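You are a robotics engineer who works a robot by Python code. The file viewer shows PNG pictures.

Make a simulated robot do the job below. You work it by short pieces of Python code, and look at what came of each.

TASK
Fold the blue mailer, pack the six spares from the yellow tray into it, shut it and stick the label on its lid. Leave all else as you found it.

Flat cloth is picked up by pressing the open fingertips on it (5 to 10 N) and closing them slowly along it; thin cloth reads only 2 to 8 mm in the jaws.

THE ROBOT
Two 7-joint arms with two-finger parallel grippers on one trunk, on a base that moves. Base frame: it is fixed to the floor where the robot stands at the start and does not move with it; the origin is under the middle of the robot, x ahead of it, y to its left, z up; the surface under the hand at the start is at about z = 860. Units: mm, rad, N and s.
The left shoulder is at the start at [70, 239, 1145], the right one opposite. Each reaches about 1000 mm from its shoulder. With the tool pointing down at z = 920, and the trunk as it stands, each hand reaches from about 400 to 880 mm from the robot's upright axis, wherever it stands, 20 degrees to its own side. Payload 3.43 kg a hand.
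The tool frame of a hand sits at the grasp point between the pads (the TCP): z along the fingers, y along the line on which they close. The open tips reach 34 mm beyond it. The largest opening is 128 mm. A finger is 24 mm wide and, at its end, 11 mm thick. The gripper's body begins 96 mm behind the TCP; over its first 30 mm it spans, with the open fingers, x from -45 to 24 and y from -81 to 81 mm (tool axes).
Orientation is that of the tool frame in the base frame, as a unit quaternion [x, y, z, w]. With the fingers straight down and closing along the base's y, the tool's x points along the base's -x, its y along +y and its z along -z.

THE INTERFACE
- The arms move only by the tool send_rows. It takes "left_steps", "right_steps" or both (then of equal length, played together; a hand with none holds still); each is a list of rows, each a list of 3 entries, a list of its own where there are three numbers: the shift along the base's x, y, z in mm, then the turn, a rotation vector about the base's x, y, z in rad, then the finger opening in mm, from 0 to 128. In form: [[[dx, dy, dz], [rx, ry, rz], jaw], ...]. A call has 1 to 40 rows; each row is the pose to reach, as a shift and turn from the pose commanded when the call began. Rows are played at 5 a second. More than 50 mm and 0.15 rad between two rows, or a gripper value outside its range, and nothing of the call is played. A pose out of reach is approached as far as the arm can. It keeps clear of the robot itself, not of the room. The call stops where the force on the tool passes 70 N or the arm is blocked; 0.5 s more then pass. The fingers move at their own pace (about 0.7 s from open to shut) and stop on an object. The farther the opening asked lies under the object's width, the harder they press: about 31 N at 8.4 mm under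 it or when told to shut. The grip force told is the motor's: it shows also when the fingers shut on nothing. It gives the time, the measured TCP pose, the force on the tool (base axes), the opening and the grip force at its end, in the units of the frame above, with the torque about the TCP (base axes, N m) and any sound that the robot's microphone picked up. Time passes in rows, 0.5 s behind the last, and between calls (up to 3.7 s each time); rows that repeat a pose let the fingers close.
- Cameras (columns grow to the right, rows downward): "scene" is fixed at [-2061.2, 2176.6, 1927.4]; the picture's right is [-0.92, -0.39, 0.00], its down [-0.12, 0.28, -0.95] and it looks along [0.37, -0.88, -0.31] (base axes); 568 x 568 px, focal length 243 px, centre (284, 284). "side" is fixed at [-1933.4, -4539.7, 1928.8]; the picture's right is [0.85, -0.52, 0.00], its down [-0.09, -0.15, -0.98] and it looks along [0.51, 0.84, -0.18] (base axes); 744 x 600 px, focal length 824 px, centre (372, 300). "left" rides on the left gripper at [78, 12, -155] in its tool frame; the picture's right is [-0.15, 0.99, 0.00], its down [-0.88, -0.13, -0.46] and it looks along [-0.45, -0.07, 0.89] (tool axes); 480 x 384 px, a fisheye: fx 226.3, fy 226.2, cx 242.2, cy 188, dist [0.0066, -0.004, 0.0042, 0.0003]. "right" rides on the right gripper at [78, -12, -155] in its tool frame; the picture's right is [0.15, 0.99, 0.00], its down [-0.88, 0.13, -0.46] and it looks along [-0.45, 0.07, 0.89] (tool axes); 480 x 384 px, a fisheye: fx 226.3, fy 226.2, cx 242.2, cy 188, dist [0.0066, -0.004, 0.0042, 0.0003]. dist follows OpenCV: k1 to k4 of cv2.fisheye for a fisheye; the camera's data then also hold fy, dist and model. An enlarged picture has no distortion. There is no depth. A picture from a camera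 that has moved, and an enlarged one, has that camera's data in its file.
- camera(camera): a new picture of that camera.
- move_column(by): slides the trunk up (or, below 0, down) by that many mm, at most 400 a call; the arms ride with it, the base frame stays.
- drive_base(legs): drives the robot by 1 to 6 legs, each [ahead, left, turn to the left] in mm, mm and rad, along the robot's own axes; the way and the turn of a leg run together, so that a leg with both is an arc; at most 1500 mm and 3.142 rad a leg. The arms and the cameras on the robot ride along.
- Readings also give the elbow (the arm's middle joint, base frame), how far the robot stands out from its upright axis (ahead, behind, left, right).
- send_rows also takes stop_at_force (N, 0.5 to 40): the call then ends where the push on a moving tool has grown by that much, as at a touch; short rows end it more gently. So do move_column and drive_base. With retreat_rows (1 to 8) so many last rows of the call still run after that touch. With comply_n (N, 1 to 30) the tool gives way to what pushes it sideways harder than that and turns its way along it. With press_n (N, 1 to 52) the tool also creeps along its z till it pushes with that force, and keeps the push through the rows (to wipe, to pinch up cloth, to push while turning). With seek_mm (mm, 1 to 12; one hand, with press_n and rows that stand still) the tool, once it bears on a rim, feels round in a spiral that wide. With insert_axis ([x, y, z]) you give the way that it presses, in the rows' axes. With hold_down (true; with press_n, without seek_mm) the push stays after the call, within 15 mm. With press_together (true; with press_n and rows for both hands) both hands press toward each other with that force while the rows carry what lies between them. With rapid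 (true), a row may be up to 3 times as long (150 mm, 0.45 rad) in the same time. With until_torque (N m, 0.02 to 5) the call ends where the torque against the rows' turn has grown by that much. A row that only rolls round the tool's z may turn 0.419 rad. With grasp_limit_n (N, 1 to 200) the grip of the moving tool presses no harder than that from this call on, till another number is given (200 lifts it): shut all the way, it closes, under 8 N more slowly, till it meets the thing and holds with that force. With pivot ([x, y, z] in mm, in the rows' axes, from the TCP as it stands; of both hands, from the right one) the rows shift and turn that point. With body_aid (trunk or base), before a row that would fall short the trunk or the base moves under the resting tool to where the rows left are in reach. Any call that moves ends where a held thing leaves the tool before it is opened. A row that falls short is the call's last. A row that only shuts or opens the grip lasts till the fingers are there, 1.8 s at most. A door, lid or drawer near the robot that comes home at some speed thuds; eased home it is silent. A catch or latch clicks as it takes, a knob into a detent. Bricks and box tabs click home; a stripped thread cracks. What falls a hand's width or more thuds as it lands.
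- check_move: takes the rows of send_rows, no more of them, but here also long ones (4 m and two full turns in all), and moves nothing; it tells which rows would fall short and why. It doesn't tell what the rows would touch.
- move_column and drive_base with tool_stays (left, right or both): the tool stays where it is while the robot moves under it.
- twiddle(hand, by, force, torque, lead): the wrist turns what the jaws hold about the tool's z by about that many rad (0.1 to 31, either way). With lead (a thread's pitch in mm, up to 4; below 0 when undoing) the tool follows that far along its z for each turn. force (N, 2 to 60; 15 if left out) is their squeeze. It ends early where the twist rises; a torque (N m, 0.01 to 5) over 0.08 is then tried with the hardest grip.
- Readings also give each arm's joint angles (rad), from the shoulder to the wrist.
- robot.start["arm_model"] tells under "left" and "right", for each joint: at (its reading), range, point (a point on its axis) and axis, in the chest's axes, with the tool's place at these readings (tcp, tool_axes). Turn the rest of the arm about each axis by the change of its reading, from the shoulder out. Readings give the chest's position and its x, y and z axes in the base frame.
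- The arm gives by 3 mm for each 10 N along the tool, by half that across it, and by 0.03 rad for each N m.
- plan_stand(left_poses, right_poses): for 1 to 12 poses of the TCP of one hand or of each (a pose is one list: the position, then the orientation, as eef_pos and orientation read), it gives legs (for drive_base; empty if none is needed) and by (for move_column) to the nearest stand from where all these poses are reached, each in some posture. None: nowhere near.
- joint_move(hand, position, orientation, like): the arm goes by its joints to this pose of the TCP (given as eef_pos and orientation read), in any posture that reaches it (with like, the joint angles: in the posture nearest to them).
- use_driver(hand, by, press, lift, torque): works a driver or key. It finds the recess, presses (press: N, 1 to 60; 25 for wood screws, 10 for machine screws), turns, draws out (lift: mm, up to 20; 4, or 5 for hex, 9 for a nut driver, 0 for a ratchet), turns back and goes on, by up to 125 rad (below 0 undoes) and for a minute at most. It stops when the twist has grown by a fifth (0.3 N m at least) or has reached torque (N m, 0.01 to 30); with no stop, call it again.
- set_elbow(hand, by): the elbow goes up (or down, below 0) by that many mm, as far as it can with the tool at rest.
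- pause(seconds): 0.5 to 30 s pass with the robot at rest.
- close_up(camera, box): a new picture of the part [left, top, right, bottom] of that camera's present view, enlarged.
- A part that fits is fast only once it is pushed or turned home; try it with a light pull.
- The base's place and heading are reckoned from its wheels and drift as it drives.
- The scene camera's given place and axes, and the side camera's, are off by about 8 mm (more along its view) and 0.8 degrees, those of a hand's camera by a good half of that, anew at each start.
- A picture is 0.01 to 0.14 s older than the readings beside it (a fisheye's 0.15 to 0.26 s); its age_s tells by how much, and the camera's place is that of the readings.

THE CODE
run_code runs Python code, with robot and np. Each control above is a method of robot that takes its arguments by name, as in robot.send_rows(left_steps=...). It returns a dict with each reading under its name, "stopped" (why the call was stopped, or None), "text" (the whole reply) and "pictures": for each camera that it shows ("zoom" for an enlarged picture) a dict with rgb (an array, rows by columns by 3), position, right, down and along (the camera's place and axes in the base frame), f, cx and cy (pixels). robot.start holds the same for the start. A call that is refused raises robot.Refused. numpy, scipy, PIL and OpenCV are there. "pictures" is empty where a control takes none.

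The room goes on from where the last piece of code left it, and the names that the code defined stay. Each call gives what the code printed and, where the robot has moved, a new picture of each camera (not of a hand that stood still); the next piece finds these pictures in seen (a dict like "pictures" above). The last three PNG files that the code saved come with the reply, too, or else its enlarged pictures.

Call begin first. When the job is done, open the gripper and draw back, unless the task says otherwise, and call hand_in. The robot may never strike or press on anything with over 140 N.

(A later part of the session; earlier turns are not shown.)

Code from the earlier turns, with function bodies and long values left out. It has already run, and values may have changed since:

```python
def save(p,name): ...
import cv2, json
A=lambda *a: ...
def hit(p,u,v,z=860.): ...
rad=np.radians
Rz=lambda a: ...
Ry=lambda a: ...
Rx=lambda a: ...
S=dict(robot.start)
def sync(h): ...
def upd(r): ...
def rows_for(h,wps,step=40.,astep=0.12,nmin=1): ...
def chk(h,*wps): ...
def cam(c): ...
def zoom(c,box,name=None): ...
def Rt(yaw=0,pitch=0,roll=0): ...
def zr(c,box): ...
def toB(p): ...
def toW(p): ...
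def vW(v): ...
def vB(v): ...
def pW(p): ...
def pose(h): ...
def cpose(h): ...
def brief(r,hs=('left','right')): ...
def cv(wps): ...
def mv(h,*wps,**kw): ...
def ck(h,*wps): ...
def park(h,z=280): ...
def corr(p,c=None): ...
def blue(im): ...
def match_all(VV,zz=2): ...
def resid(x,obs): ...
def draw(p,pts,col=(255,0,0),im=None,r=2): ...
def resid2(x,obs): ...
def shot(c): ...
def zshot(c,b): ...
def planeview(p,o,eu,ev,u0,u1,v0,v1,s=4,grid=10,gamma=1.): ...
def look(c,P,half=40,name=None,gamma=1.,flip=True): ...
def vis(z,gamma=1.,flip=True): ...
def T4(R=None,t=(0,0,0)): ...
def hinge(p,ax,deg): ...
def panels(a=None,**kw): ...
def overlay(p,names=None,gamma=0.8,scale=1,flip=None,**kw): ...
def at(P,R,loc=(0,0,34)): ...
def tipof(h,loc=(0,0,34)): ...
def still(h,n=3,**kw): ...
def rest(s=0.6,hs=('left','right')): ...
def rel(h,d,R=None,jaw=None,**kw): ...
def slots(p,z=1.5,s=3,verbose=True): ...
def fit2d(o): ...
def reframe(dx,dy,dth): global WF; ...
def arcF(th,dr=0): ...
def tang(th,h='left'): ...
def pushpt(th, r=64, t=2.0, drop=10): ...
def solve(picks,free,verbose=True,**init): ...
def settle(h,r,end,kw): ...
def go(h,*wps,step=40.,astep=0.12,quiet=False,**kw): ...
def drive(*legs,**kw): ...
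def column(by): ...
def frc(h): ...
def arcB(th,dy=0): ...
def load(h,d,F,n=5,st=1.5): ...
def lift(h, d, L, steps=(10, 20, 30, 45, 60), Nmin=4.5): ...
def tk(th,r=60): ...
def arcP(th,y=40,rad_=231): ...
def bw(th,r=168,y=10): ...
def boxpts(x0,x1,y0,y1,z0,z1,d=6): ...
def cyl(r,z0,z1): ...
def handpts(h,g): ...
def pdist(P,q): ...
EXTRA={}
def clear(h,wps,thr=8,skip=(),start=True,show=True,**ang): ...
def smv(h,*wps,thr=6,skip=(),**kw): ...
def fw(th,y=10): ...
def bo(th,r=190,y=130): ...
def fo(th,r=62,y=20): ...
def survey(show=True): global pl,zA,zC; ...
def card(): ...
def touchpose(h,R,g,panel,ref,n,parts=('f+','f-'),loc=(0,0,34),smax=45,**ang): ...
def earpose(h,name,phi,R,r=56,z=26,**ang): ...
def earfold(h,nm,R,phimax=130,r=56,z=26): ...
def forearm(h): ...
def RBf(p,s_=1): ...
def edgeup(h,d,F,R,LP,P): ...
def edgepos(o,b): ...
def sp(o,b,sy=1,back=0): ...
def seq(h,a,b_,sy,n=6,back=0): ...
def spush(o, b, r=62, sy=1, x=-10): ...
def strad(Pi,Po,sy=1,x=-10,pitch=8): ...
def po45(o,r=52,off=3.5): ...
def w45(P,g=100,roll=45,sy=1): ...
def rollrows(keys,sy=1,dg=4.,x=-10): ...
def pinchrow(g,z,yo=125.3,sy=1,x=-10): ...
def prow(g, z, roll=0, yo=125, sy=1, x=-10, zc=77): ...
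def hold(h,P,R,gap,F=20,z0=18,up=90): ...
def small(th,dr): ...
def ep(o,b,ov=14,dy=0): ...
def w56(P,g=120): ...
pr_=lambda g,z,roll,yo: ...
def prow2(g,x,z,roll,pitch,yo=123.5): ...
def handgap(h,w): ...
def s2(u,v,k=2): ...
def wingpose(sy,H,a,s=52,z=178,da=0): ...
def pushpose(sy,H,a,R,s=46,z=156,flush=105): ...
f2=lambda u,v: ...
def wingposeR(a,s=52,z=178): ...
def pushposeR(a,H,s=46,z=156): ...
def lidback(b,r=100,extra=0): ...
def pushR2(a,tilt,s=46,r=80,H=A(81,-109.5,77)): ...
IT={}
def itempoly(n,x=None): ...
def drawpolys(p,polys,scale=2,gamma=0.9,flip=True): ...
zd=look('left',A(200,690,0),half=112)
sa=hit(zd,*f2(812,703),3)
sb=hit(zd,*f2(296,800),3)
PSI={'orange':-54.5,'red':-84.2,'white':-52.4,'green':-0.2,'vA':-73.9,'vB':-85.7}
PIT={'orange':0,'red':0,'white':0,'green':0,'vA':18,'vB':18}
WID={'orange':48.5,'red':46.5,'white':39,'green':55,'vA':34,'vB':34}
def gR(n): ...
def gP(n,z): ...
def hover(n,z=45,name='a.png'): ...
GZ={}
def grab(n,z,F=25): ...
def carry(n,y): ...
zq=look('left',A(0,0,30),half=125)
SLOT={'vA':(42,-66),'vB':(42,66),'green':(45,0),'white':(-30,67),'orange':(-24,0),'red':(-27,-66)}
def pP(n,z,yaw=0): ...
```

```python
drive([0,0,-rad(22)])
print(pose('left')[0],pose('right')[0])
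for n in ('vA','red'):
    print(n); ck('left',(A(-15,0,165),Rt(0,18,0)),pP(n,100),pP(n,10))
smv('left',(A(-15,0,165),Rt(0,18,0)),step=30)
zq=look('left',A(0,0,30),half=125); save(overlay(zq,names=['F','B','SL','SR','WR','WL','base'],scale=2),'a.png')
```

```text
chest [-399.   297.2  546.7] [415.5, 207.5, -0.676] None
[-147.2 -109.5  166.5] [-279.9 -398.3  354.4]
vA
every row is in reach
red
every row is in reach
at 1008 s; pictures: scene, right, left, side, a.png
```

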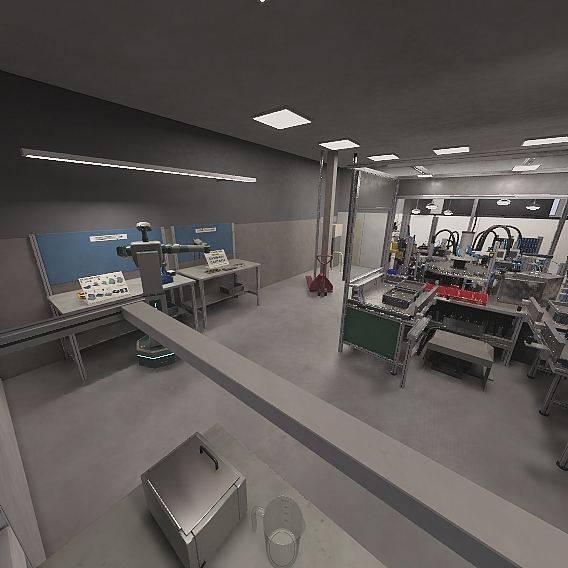

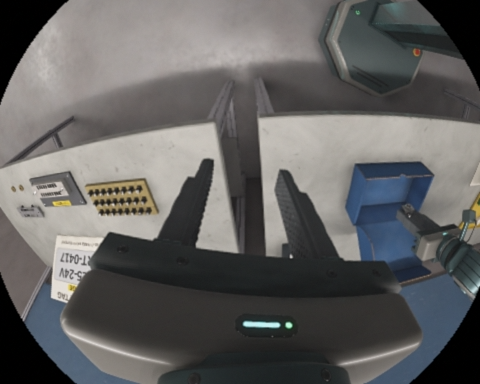

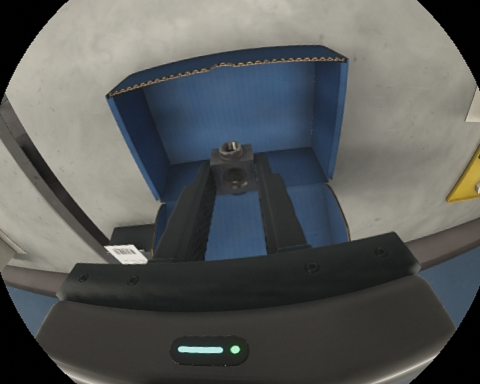

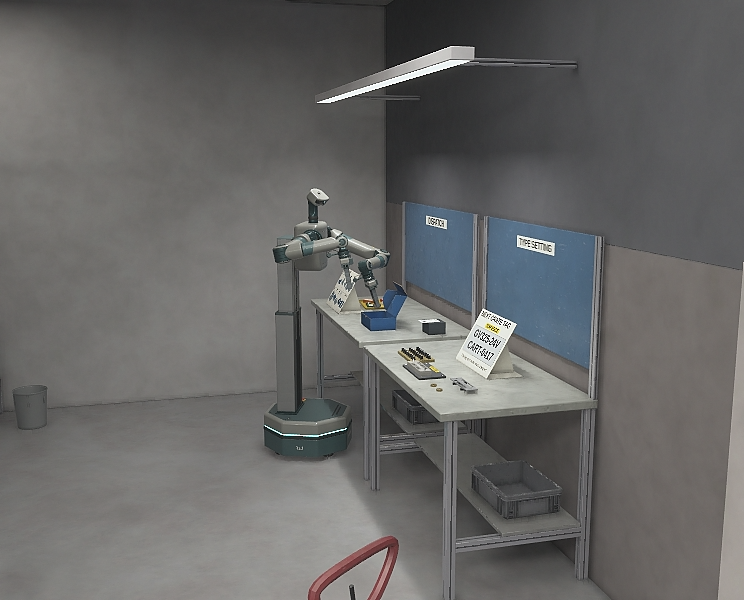

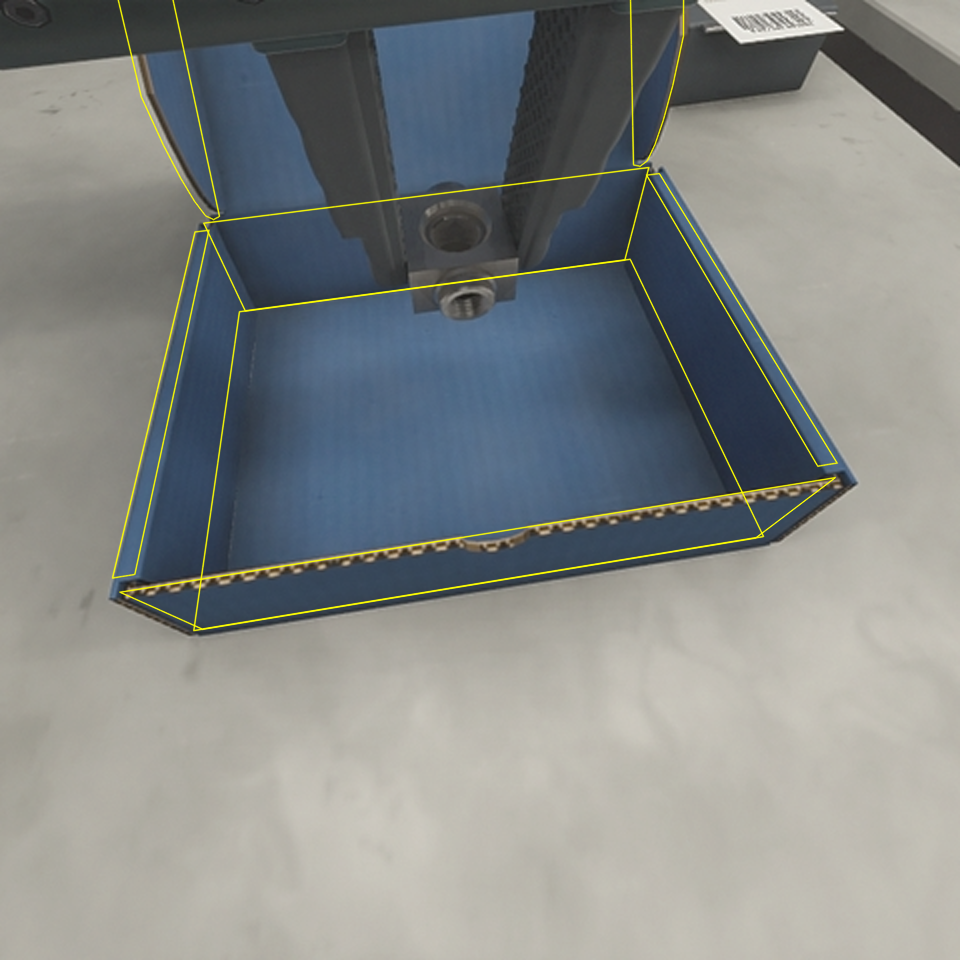

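```python
def place(n,name='a.png',op=7):
    p,R=pP(n,100); back=A(-28,0,0) if SLOT[n][0]>20 else A(0,0,0)
    smv('left',(p+back,R),(pP(n,55)[0]+back*0.4,R),step=20,thr=4)
    smv('left',pP(n,GZ[n]+10),step=10,thr=4,stop_at_force=5)
    r=mv('left',pP(n,GZ[n]-4),step=1.5,stop_at_force=3)
    print('tip z',tipof('left').round(1),'grip z',GZ[n])
    g=S['left_finger_gap']
    mv('left',(None,None,g+op,5),quiet=True)
    p,R=cpose('left')
    mv('left',(p+A(0,0,30),R),step=8,stop_at_force=4,quiet=True)
    smv('left',(pP(n,55)[0]+back*0.4,R),(pP(n,100)[0]+back,R),thr=3)
    smv('left',(A(-20,20,175),Rt(0,10,0),90))
    zq=look('left',A(0,0,20),half=110); save(cv2.resize(vis(zq,0.7,True),None,fx=2,fy=2,interpolation=cv2.INTER_CUBIC),name); return zq
zq=place('vA')
```

```text
left W [ 33.2 -66.2  41.6] F [-0.6 -0.1 -1.9] T [-0.0, 0.05, 0.01] gap 34.1 grip 24.6
STOPPED stopped in row 10 (left hand): the force on the tool changed by as much as was asked; the commanded pose now lies on the row's line, as far along as the tool got
tip z [ 43.7 -66.2   9.3] grip z 10.07723595627079
at 1020 s; pictures: scene, left, side, a.png
```

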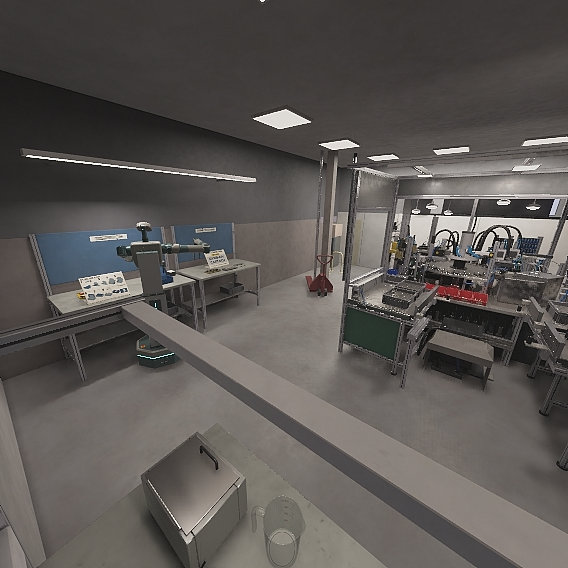

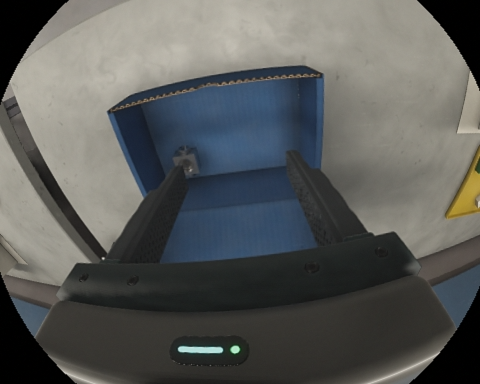

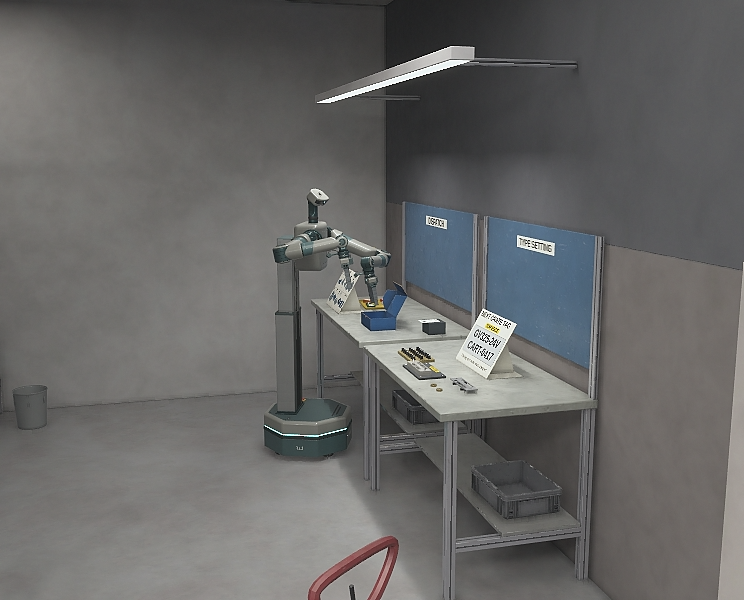

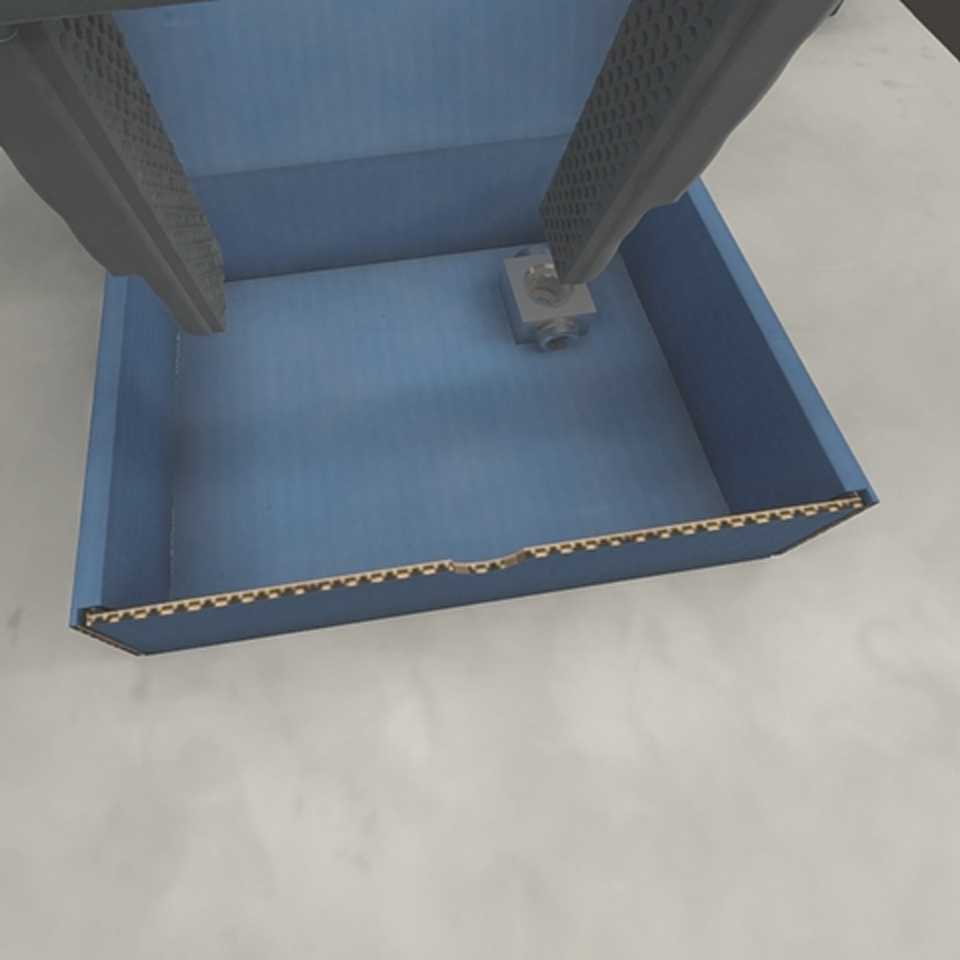

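```python
def back2tray(n):
    smv('left',(A(-5,190,230),Rt(0,8,0),WID[n]+18),step=40); e1=toW(S['left_elbow']); g1=forearm('left')
    smv('left',(A(110,330,260),Rt(PSI[n]/2,PIT[n],0)),step=40); e2=toW(S['left_elbow']); g2=forearm('left')
    if g2<90: raise Exception('forearm %s'%g2)
    smv('left',(A(180,540,250),gR(n)),step=40); print('elbow',e1,g1,e2,g2,toW(S['left_elbow']),forearm('left'))
back2tray('vB')
ck('left',(gP('vB',130),gR('vB')),(gP('vB',7),gR('vB')))
smv('left',(gP('vB',130),gR('vB'))); print(forearm('left'),toW(S['left_elbow']))
```

```text
elbow [174.4 458.2 456.5] 197 [125.3 711.  522.3] 195 [-38.1 869.5 542.5] 206
every row is in reach
121 [-152.8  912.9  552.3]
at 1029 s; pictures: scene, left, side
```

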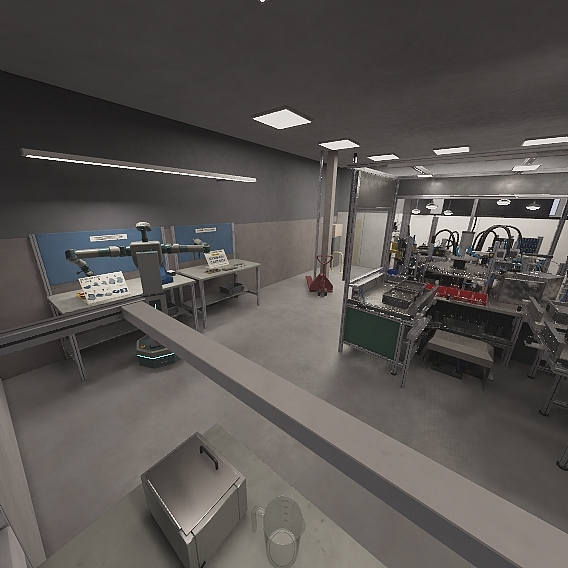

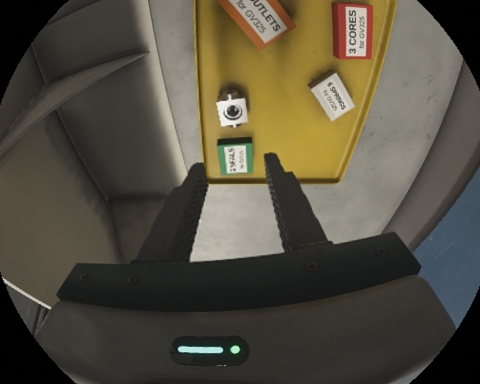

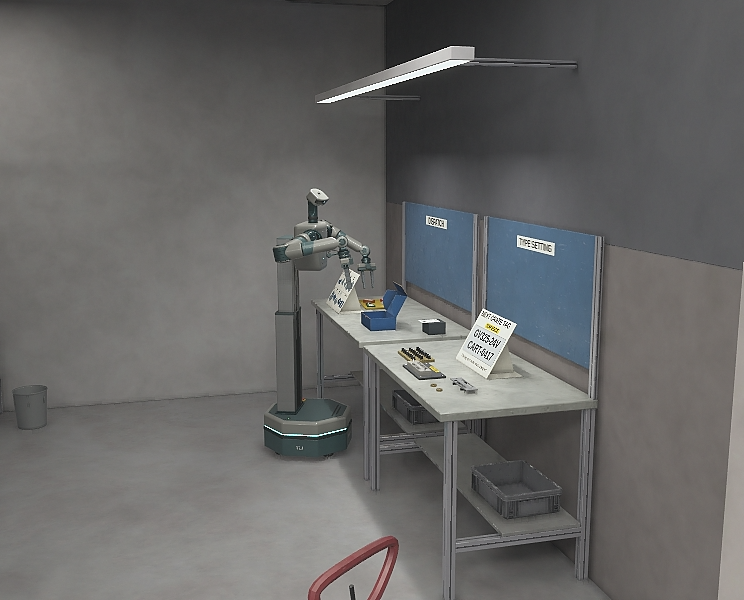

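```python
r=upd(robot.set_elbow(hand='left',by=90)); sync('left'); print(toW(S['left_elbow']),forearm('left'))
smv('left',(gP('vB',85),gR('vB')),step=20); print(toW(S['left_elbow']),forearm('left'))
smv('left',(gP('vB',45),gR('vB')),step=15,stop_at_force=4); print(toW(S['left_elbow']),forearm('left'))
zz=look('left',A(IT['vB'][0],IT['vB'][1],20),half=55); save(drawpolys(zz,[itempoly('vB')]),'a.png')
```

```text
[-87.9 886.9 638.7] 125
[-79.5 886.1 603. ] 96
[-70.9 886.9 568.9] 72
at 1035 s; pictures: scene, left, side, a.png
```

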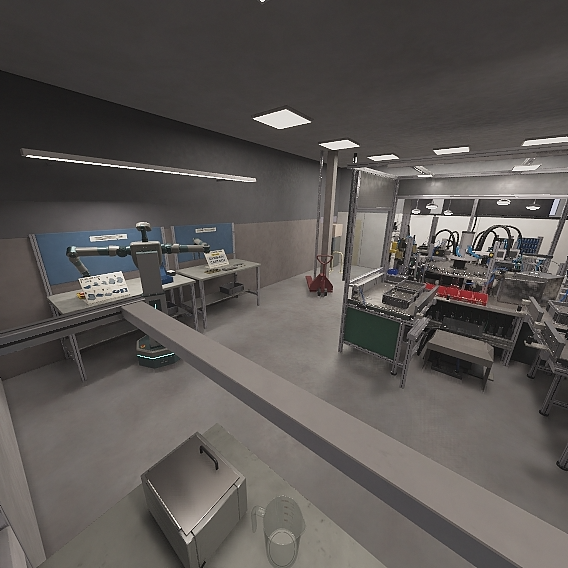

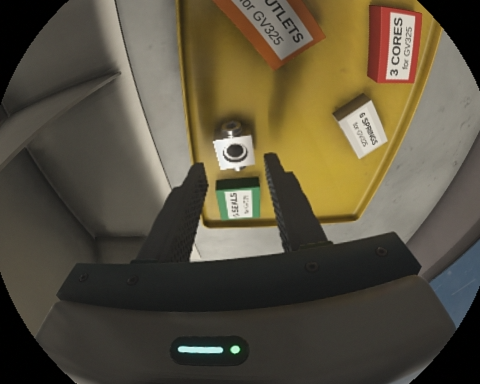

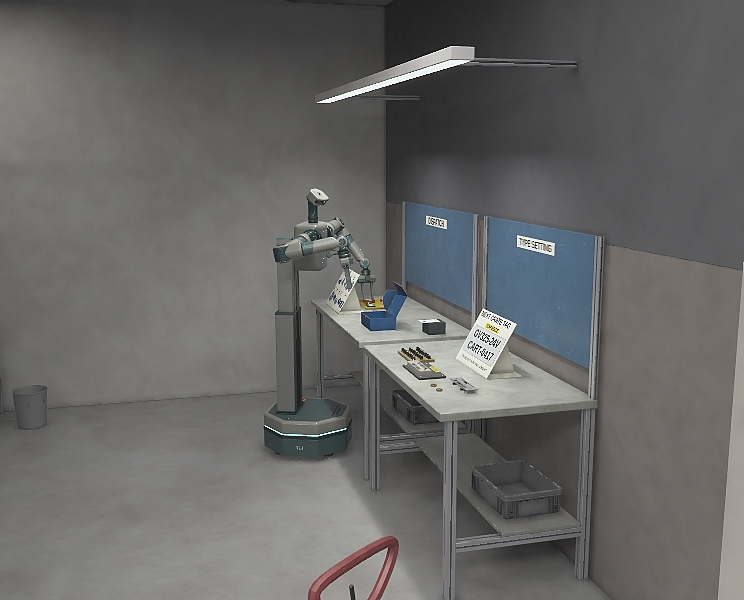

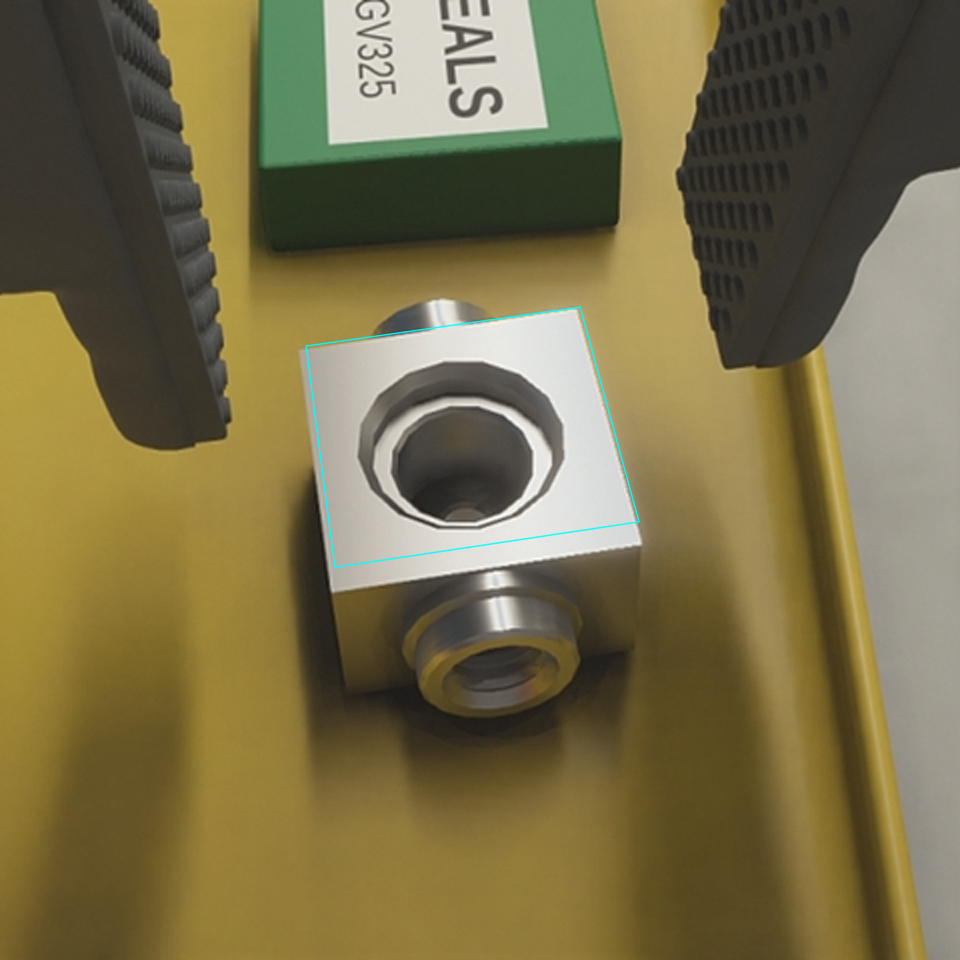

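```python
IT['vB'][1]+=1.5
mv('left',(None,None,44,4),quiet=True)
grab('vB',10)
def carry(n,y):
    R=Rt(0,PIT[n],0)
    smv('left',(A(175,560,220),gR(n)),step=35); g=forearm('left')
    smv('left',(A(110,330,230),Rt(PSI[n]/2,PIT[n],0)),step=35); g2=forearm('left')
    smv('left',(A(-5,200,200),R),(A(-15,y,165),R),step=35)
    print(pose('left')[0],S['left_finger_gap'],frc('left'),g,g2)
carry('vB',66)
zq=place('vB')
```

```text
left W [123.7 724.4  42.6] F [ 0.6 -0.4  0.1] T [0.02, 0.08, 0.0] gap 43.7 grip 0.0
forearm 53
left W [123.3 723.9  43.1] F [ 2.1 -0.2  2.1] T [0.03, 0.02, 0.0] gap 33.9 grip 25.6
tip z 10.777491953367097
left W [123.8 724.5 172.4] F [ 0.4  0.8 -1.1] T [0.04, -0.02, -0.03] gap 33.9 grip 25.7
[-14.6  60.6 162.9] 33.9 [-1.2  0.7 -1.3] 181 33
left W [32.2 69.4 41.4] F [ 0.3  0.2 -1.5] T [-0.01, -0.0, -0.06] gap 33.9 grip 25.3
tip z [42.8 69.4  9.1] grip z 10.777491953367097
at 1063 s; pictures: scene, left, side, a.png
```

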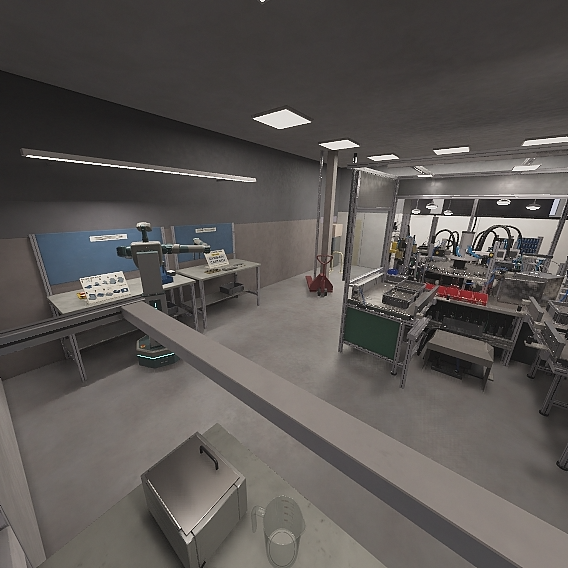

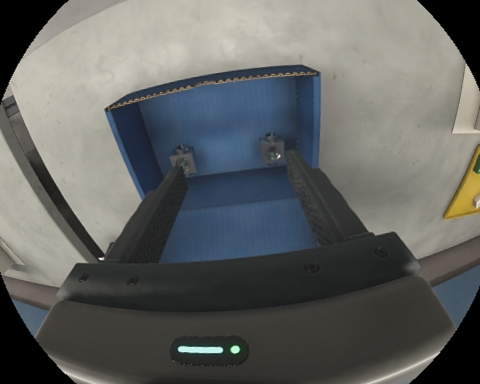

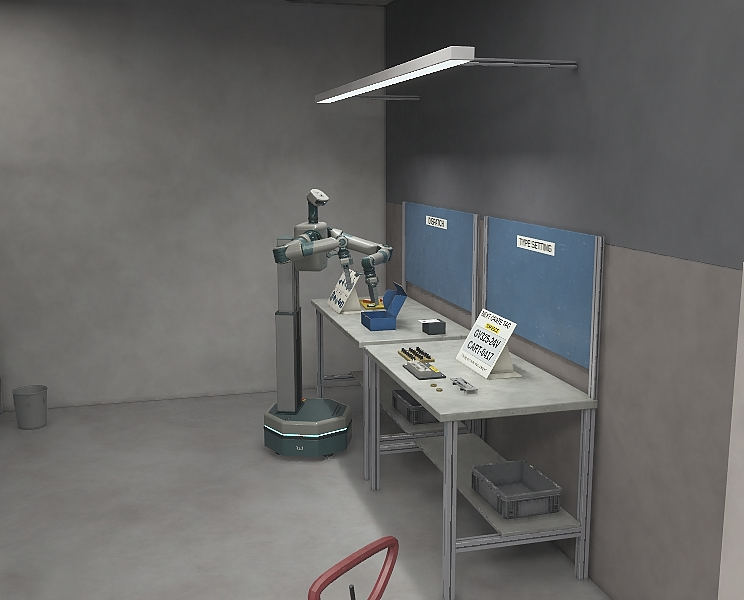

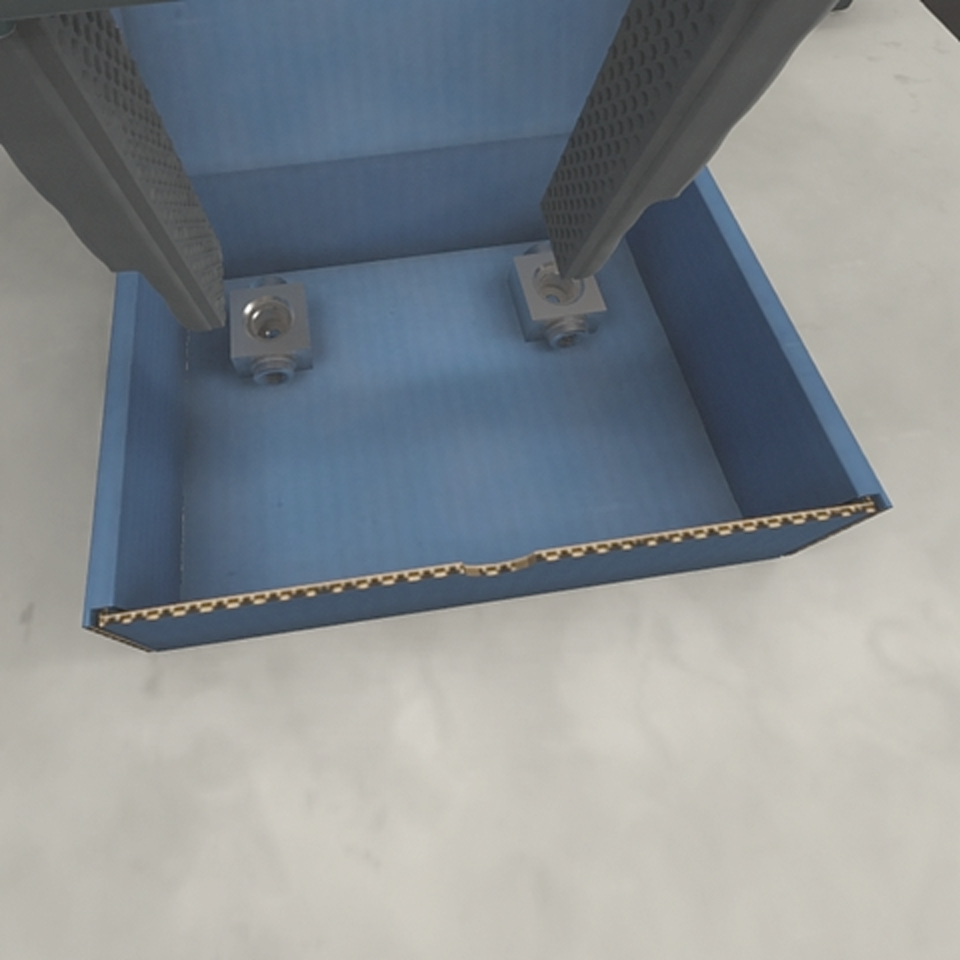

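```python
def armgap():
    t,R=pose('left'); e=toW(S['left_elbow'])
    ax=np.array(S['chest axes']); sh=toW(A(S['chest position'])+ax[0]*67+ax[1]*240)
    return forearm('left'), round(float(pdist(np.linspace(sh,e,20),EXTRA['card']).min())-55), e.round(0).tolist()
def route(wps,minz=470):
    for w in wps:
        smv('left',w,step=40); g=armgap()
        if g[2][2]<minz and g[2][1]>380:
            upd(robot.set_elbow(hand='left',by=float(minz+50-g[2][2]))); sync('left'); g=(g,armgap())
        print(np.round(w[0]),g)
def back2tray(n):
    route([(A(-5,130,260),Rt(0,5,0),WID[n]+16),(A(40,240,320),Rt(PSI[n]/4,5,0)),(A(120,340,330),Rt(PSI[n]/2,5,0)),(A(180,450,330),Rt(PSI[n]*.75,5,0)),(A(200,570,290),gR(n))])
back2tray('green')
zd=look('left',A(60,600,60),half=130); save(drawpolys(zd,[EXTRA['card'],EXTRA['strutA'],EXTRA['strutB']]+[itempoly(n) for n in ('green','orange')]),'a.png')
```

```text
[ -5. 130. 260.] (229, 182, [170.0, 408.0, 476.0])
[ 40. 240. 320.] (253, 209, [182.0, 537.0, 520.0])
[120. 340. 330.] (259, 217, [146.0, 675.0, 533.0])
[180. 450. 330.] (232, 215, [77.0, 782.0, 533.0])
[200. 570. 290.] (221, 211, [3.0, 848.0, 533.0])
at 1070 s; pictures: scene, left, side, a.png
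```

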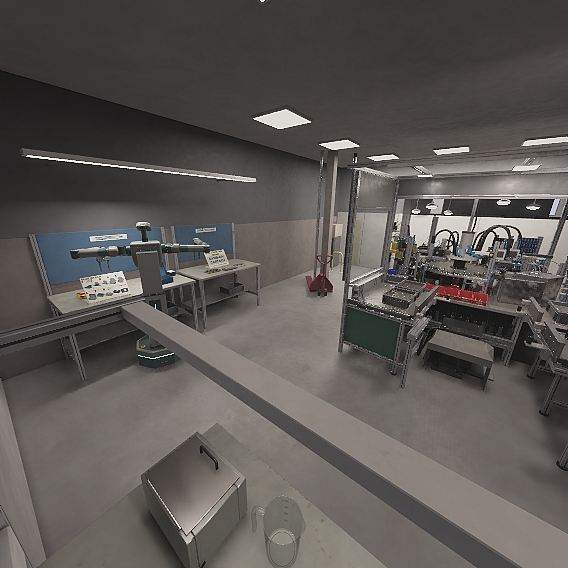

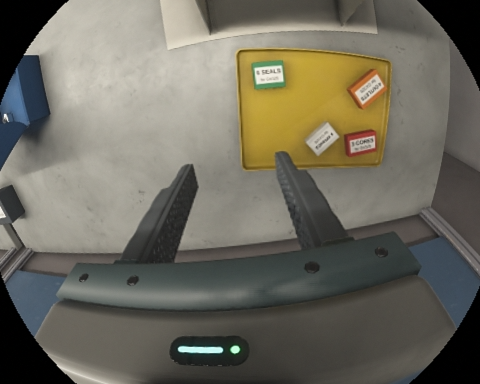

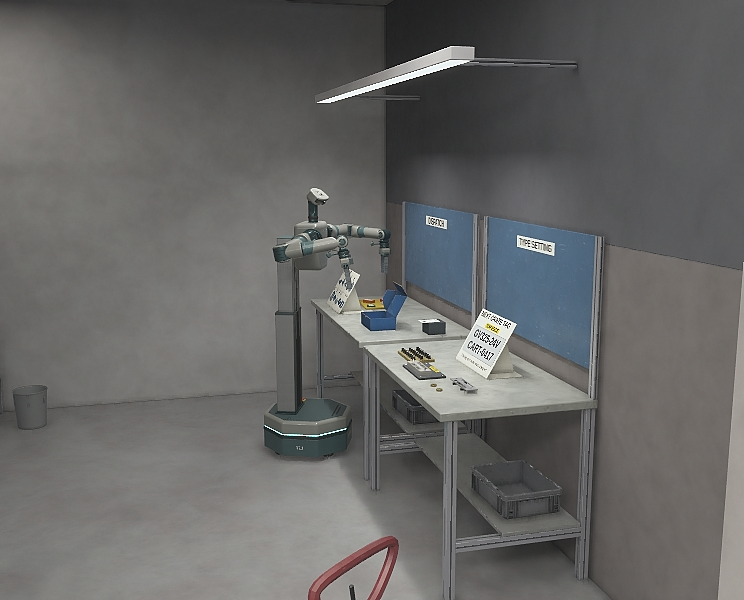

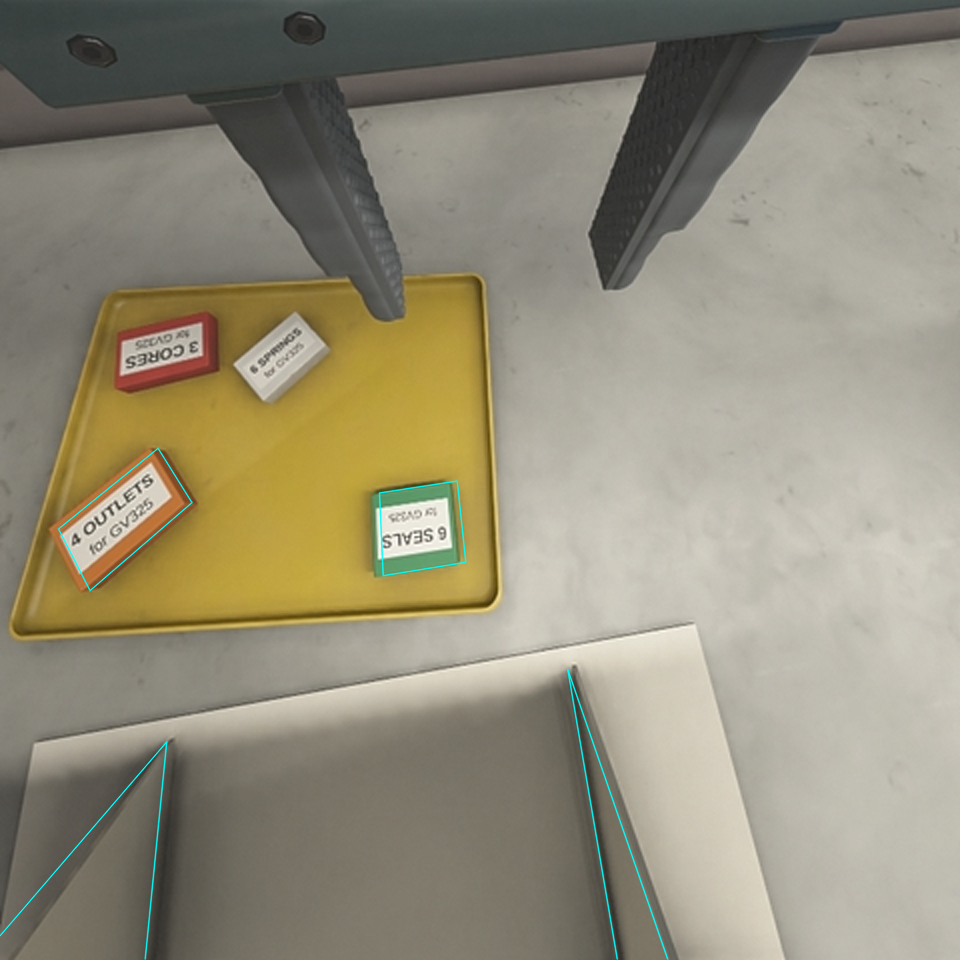

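```python
IT['green'][1]+=3; IT['orange'][1]+=2; IT['red'][1]+=2; IT['white'][1]+=2
PSI['green']=-180.2
smv('left',(A(190,600,270),Rt(-90,0,0)),step=40); print(armgap())
smv('left',(A(170,630,240),gR('green')),step=40); print(armgap())
smv('left',(gP('green',130),gR('green')),step=30); print(armgap())
if armgap()[2][2]<600: upd(robot.set_elbow(hand='left',by=float(620-armgap()[2][2]))); sync('left'); print(armgap())
smv('left',(gP('green',85),gR('green')),step=20); print(armgap())
smv('left',(gP('green',42),gR('green')),step=15,stop_at_force=4); print(armgap())
zz=look('left',A(IT['green'][0],IT['green'][1],20),half=65); save(drawpolys(zz,[itempoly('green')]),'a.png')
```

```text
(219, 215, [-23.0, 863.0, 536.0])
(204, 225, [-53.0, 882.0, 542.0])
(137, 226, [-64.0, 885.0, 541.0])
(138, 280, [-24.0, 860.0, 608.0])
(105, 257, [-5.0, 855.0, 581.0])
(85, 251, [34.0, 823.0, 579.0])
at 1084 s; pictures: scene, left, side, a.png
```

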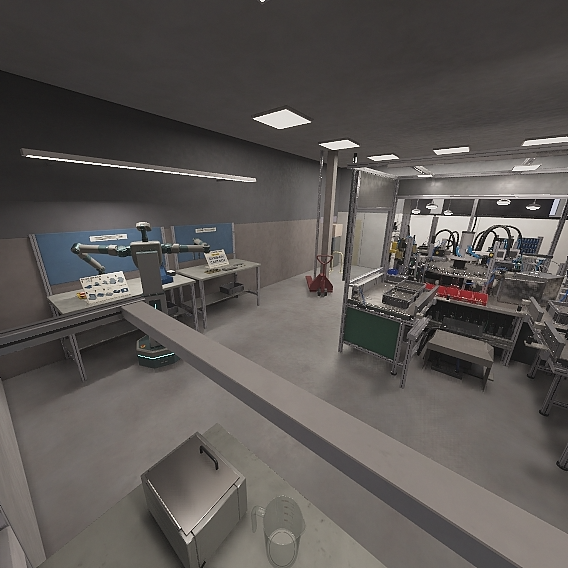

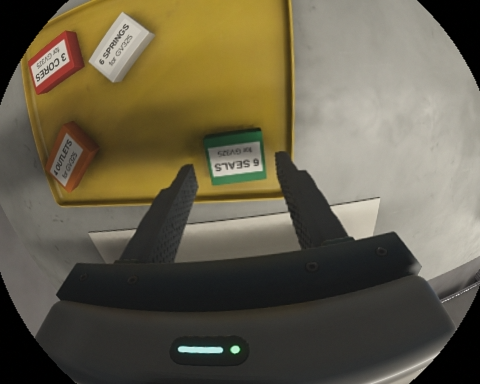

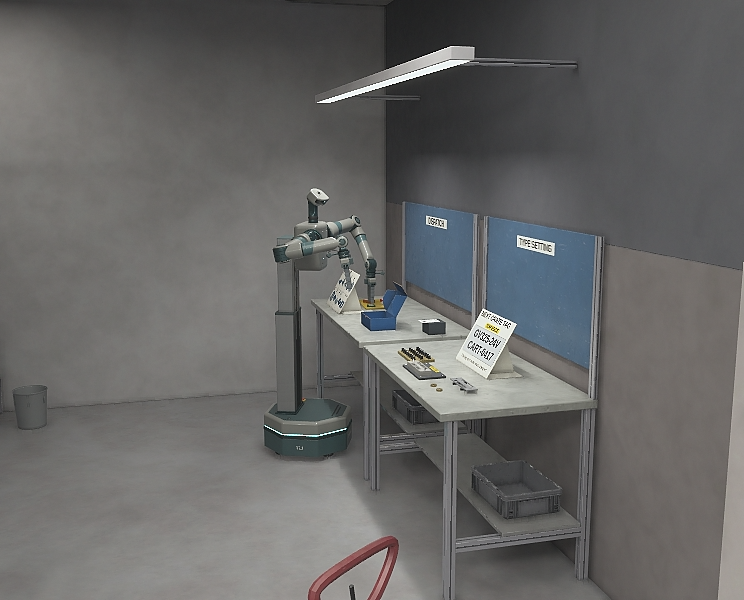

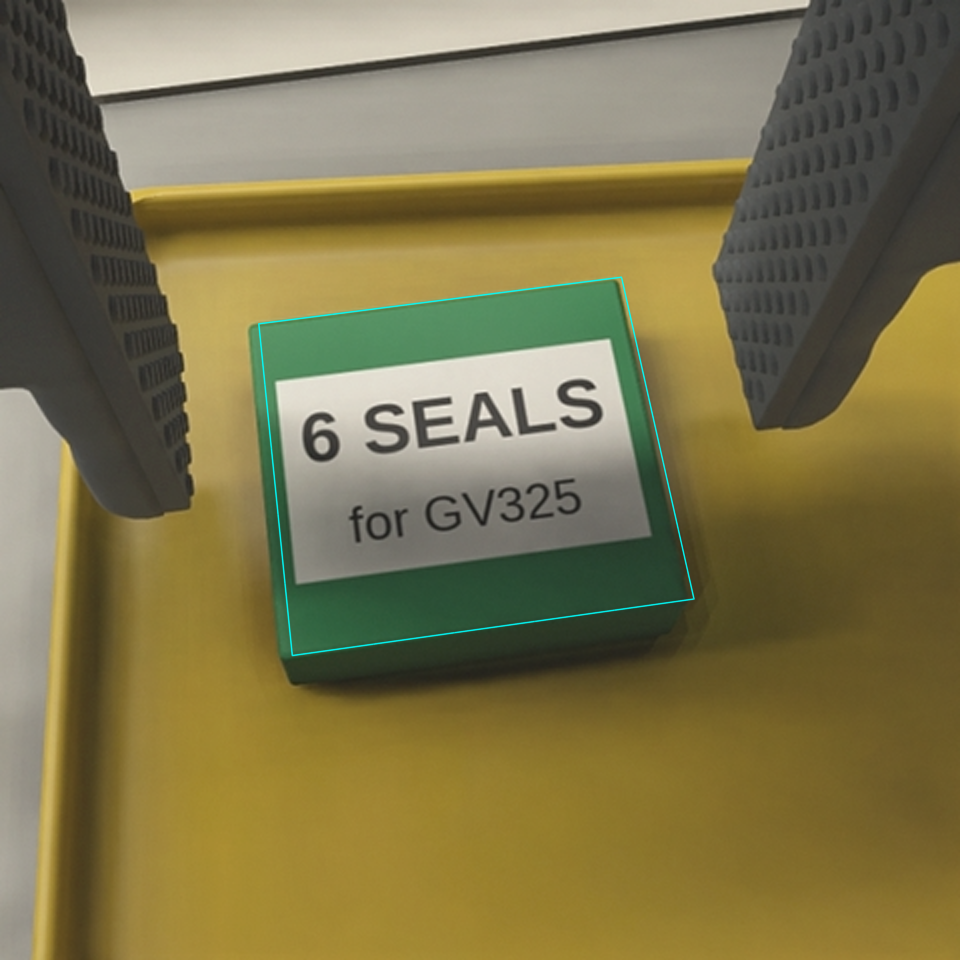

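```python
IT['green'][1]-=1
mv('left',(None,None,64,4),quiet=True)
grab('green',6.5,F=12)
def carry(n,y):
    R=Rt(0,PIT[n],0); s=PSI[n]
    route([(A(IT[n][0]+30,IT[n][1]-20,260),gR(n)),(A(200,570,310),Rt(s*.75,0,0)),(A(180,450,330),Rt(s*.5,0,0)),(A(120,340,330),Rt(s*.25,0,0)),(A(30,240,310),R),(A(-15,130,240),R),(A(-15,y,165),R)])
    print(pose('left')[0],S['left_finger_gap'],frc('left'))
carry('green',0)
SLOT['green']=(45,1)
zq=place('green')
```

```text
left W [123.6 635.5  55.1] F [-1.2  0.4 -0.3] T [-0.01, 0.03, 0.03] gap 64.1 grip 0.1
  >> left hand out of reach, approached as far as the arm can: row 6 (row 6: joint 1 at its end (1 is at the shoulder); short by 5.0 mm and 0.0 rad)
forearm 84
left W [123.6 635.7  54.9] F [0.  0.  0.1] T [0.01, -0.01, 0.0] gap 54.6 grip 13.9
tip z 20.901701410469265
left W [123.1 633.5 183.7] F [ 1.2  0.1 -0.1] T [-0.02, -0.02, -0.03] gap 54.6 grip 13.8
[153. 614. 260.] (232, 322, [23.0, 732.0, 789.0])
[200. 570. 310.] (300, 321, [25.0, 728.0, 794.0])
[180. 450. 330.] (308, 321, [67.0, 691.0, 779.0])
[120. 340. 330.] (306, 317, [111.0, 621.0, 760.0])
left W [ 51.7 267.7 314.8] F [-0.2  0.3  0. ] T [0.0, 0.02, 0.02] gap 54.6 grip 13.9
  >> left hand out of reach, approached as far as the arm can: row 6 (row 6: joint 1, 2 at its end (1 is at the shoulder); short by 15.0 mm and 0.07 rad)
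[ 30. 240. 310.] (306, 298, [157.0, 561.0, 693.0])
left W [ 52.1 267.6 314.5] F [-0.1 -0.8  0. ] T [0.02, -0.02, -0.02] gap 54.6 grip 14.2
  >> left hand out of reach, approached as far as the arm can: row 1 (row 1: joint 1, 2 at its end (1 is at the shoulder); short by 32.0 mm and 0.035 rad)
[-15. 130. 240.] (306, 298, [157.0, 561.0, 693.0])
left W [ 52.4 267.9 313.4] F [ 0.5  0.  -1.7] T [0.02, 0.02, 0.02] gap 54.6 grip 14.2
  >> left hand out of reach, approached as far as the arm can: row 1 (row 1: joint 1, 2 at its end (1 is at the shoulder); short by 41.0 mm and 0.017 rad)
[-15.   0. 165.] (305, 297, [158.0, 558.0, 691.0])
[ 52.4 267.9 313.4] 54.6 [ 0.5  0.  -1.7]
left W [ 52.  267.8 313.5] F [-0.3 -0.4  0.1] T [-0.02, 0.03, 0.01] gap 54.6 grip 14.3
  >> left hand out of reach, approached as far as the arm can: row 1 (row 1: joint 1, 2 at its end (1 is at the shoulder); short by 18.0 mm and 0.017 rad)
Traceback (most recent call last):
  File "code141", line 11, in <module>
    zq=place('green')
  File "code135", line 5, in place
    smv('left',pP(n,GZ[n]+10),step=10,thr=4,stop_at_force=5)
    ~~~^^^^^^^^^^^^^^^^^^^^^^^^^^^^^^^^^^^^^^^^^^^^^^^^^^^^^
  File "code45", line 47, in smv
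    if res: raise Exception('too close '+str(res))
            ^^^^^^^^^^^^^^^^^^^^^^^^^^^^^^^^^^^^^^
Exception: too close {('f-', 'WL'): (-1.2, 0), ('f+', 'WL'): (-1.5, 0), ('body', 'WL'): (-1.1, 0)}
at 1104 s; pictures: scene, left, side
```

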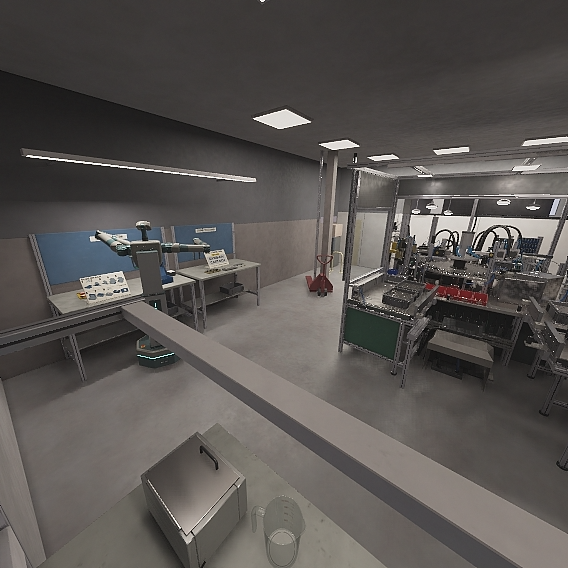

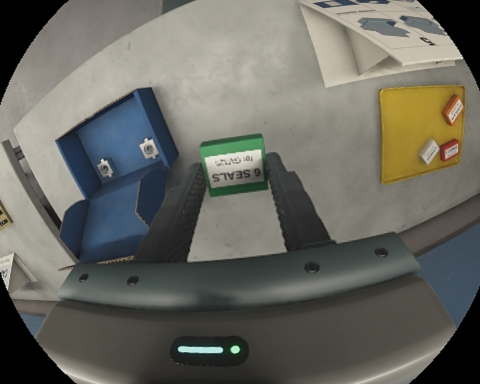

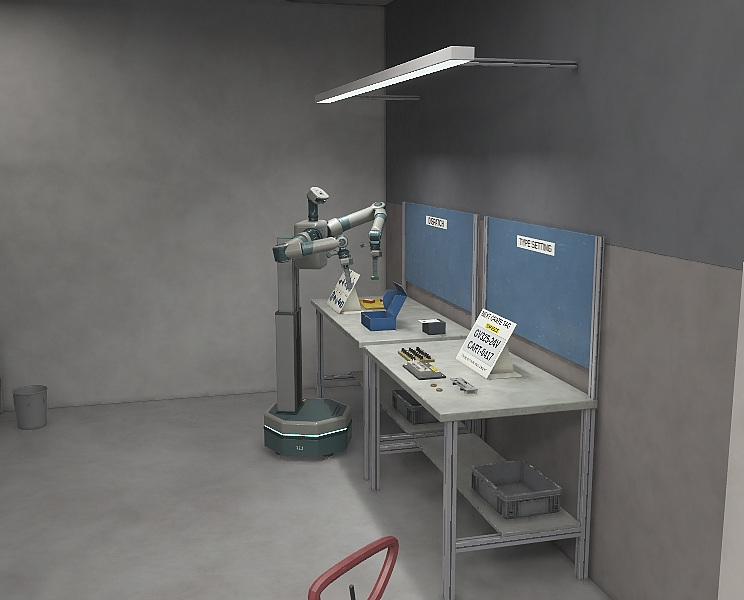

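```python
print(S['left_joint angles'], [ (j['range']) for j in robot.start['arm_model']['left']['joints']] if 'joints' in robot.start['arm_model']['left'] else robot.start['arm_model']['left'].keys())
r=upd(robot.set_elbow(hand='left',by=-150)); sync('left'); print(armgap(),S['left_joint angles'],S['left_finger_gap'])
_mv0=mv
def mv(h,*wps,**kw):
    r=_mv0(h,*wps,**kw)
    if 'out of reach' in r['text']: 
        sync(h); raise Exception('fell short')
    return r
zz=look('left',tipof('left'),half=50); save(cv2.resize(vis(zz,0.9,True),None,fx=2,fy=2),'a.png')
```

```text
[-1.154, 2.562, 1.04, 2.328, 1.637, -1.117, 1.841] dict_keys(['at', 'range', 'point', 'axis', 'slides', 'tcp', 'tool_axes'])
(306, 299, [154.0, 559.0, 696.0]) [-1.152, 2.562, 1.04, 2.33, 1.635, -1.115, 1.843] 54.6
at 1105 s; pictures: scene, side, a.png
```

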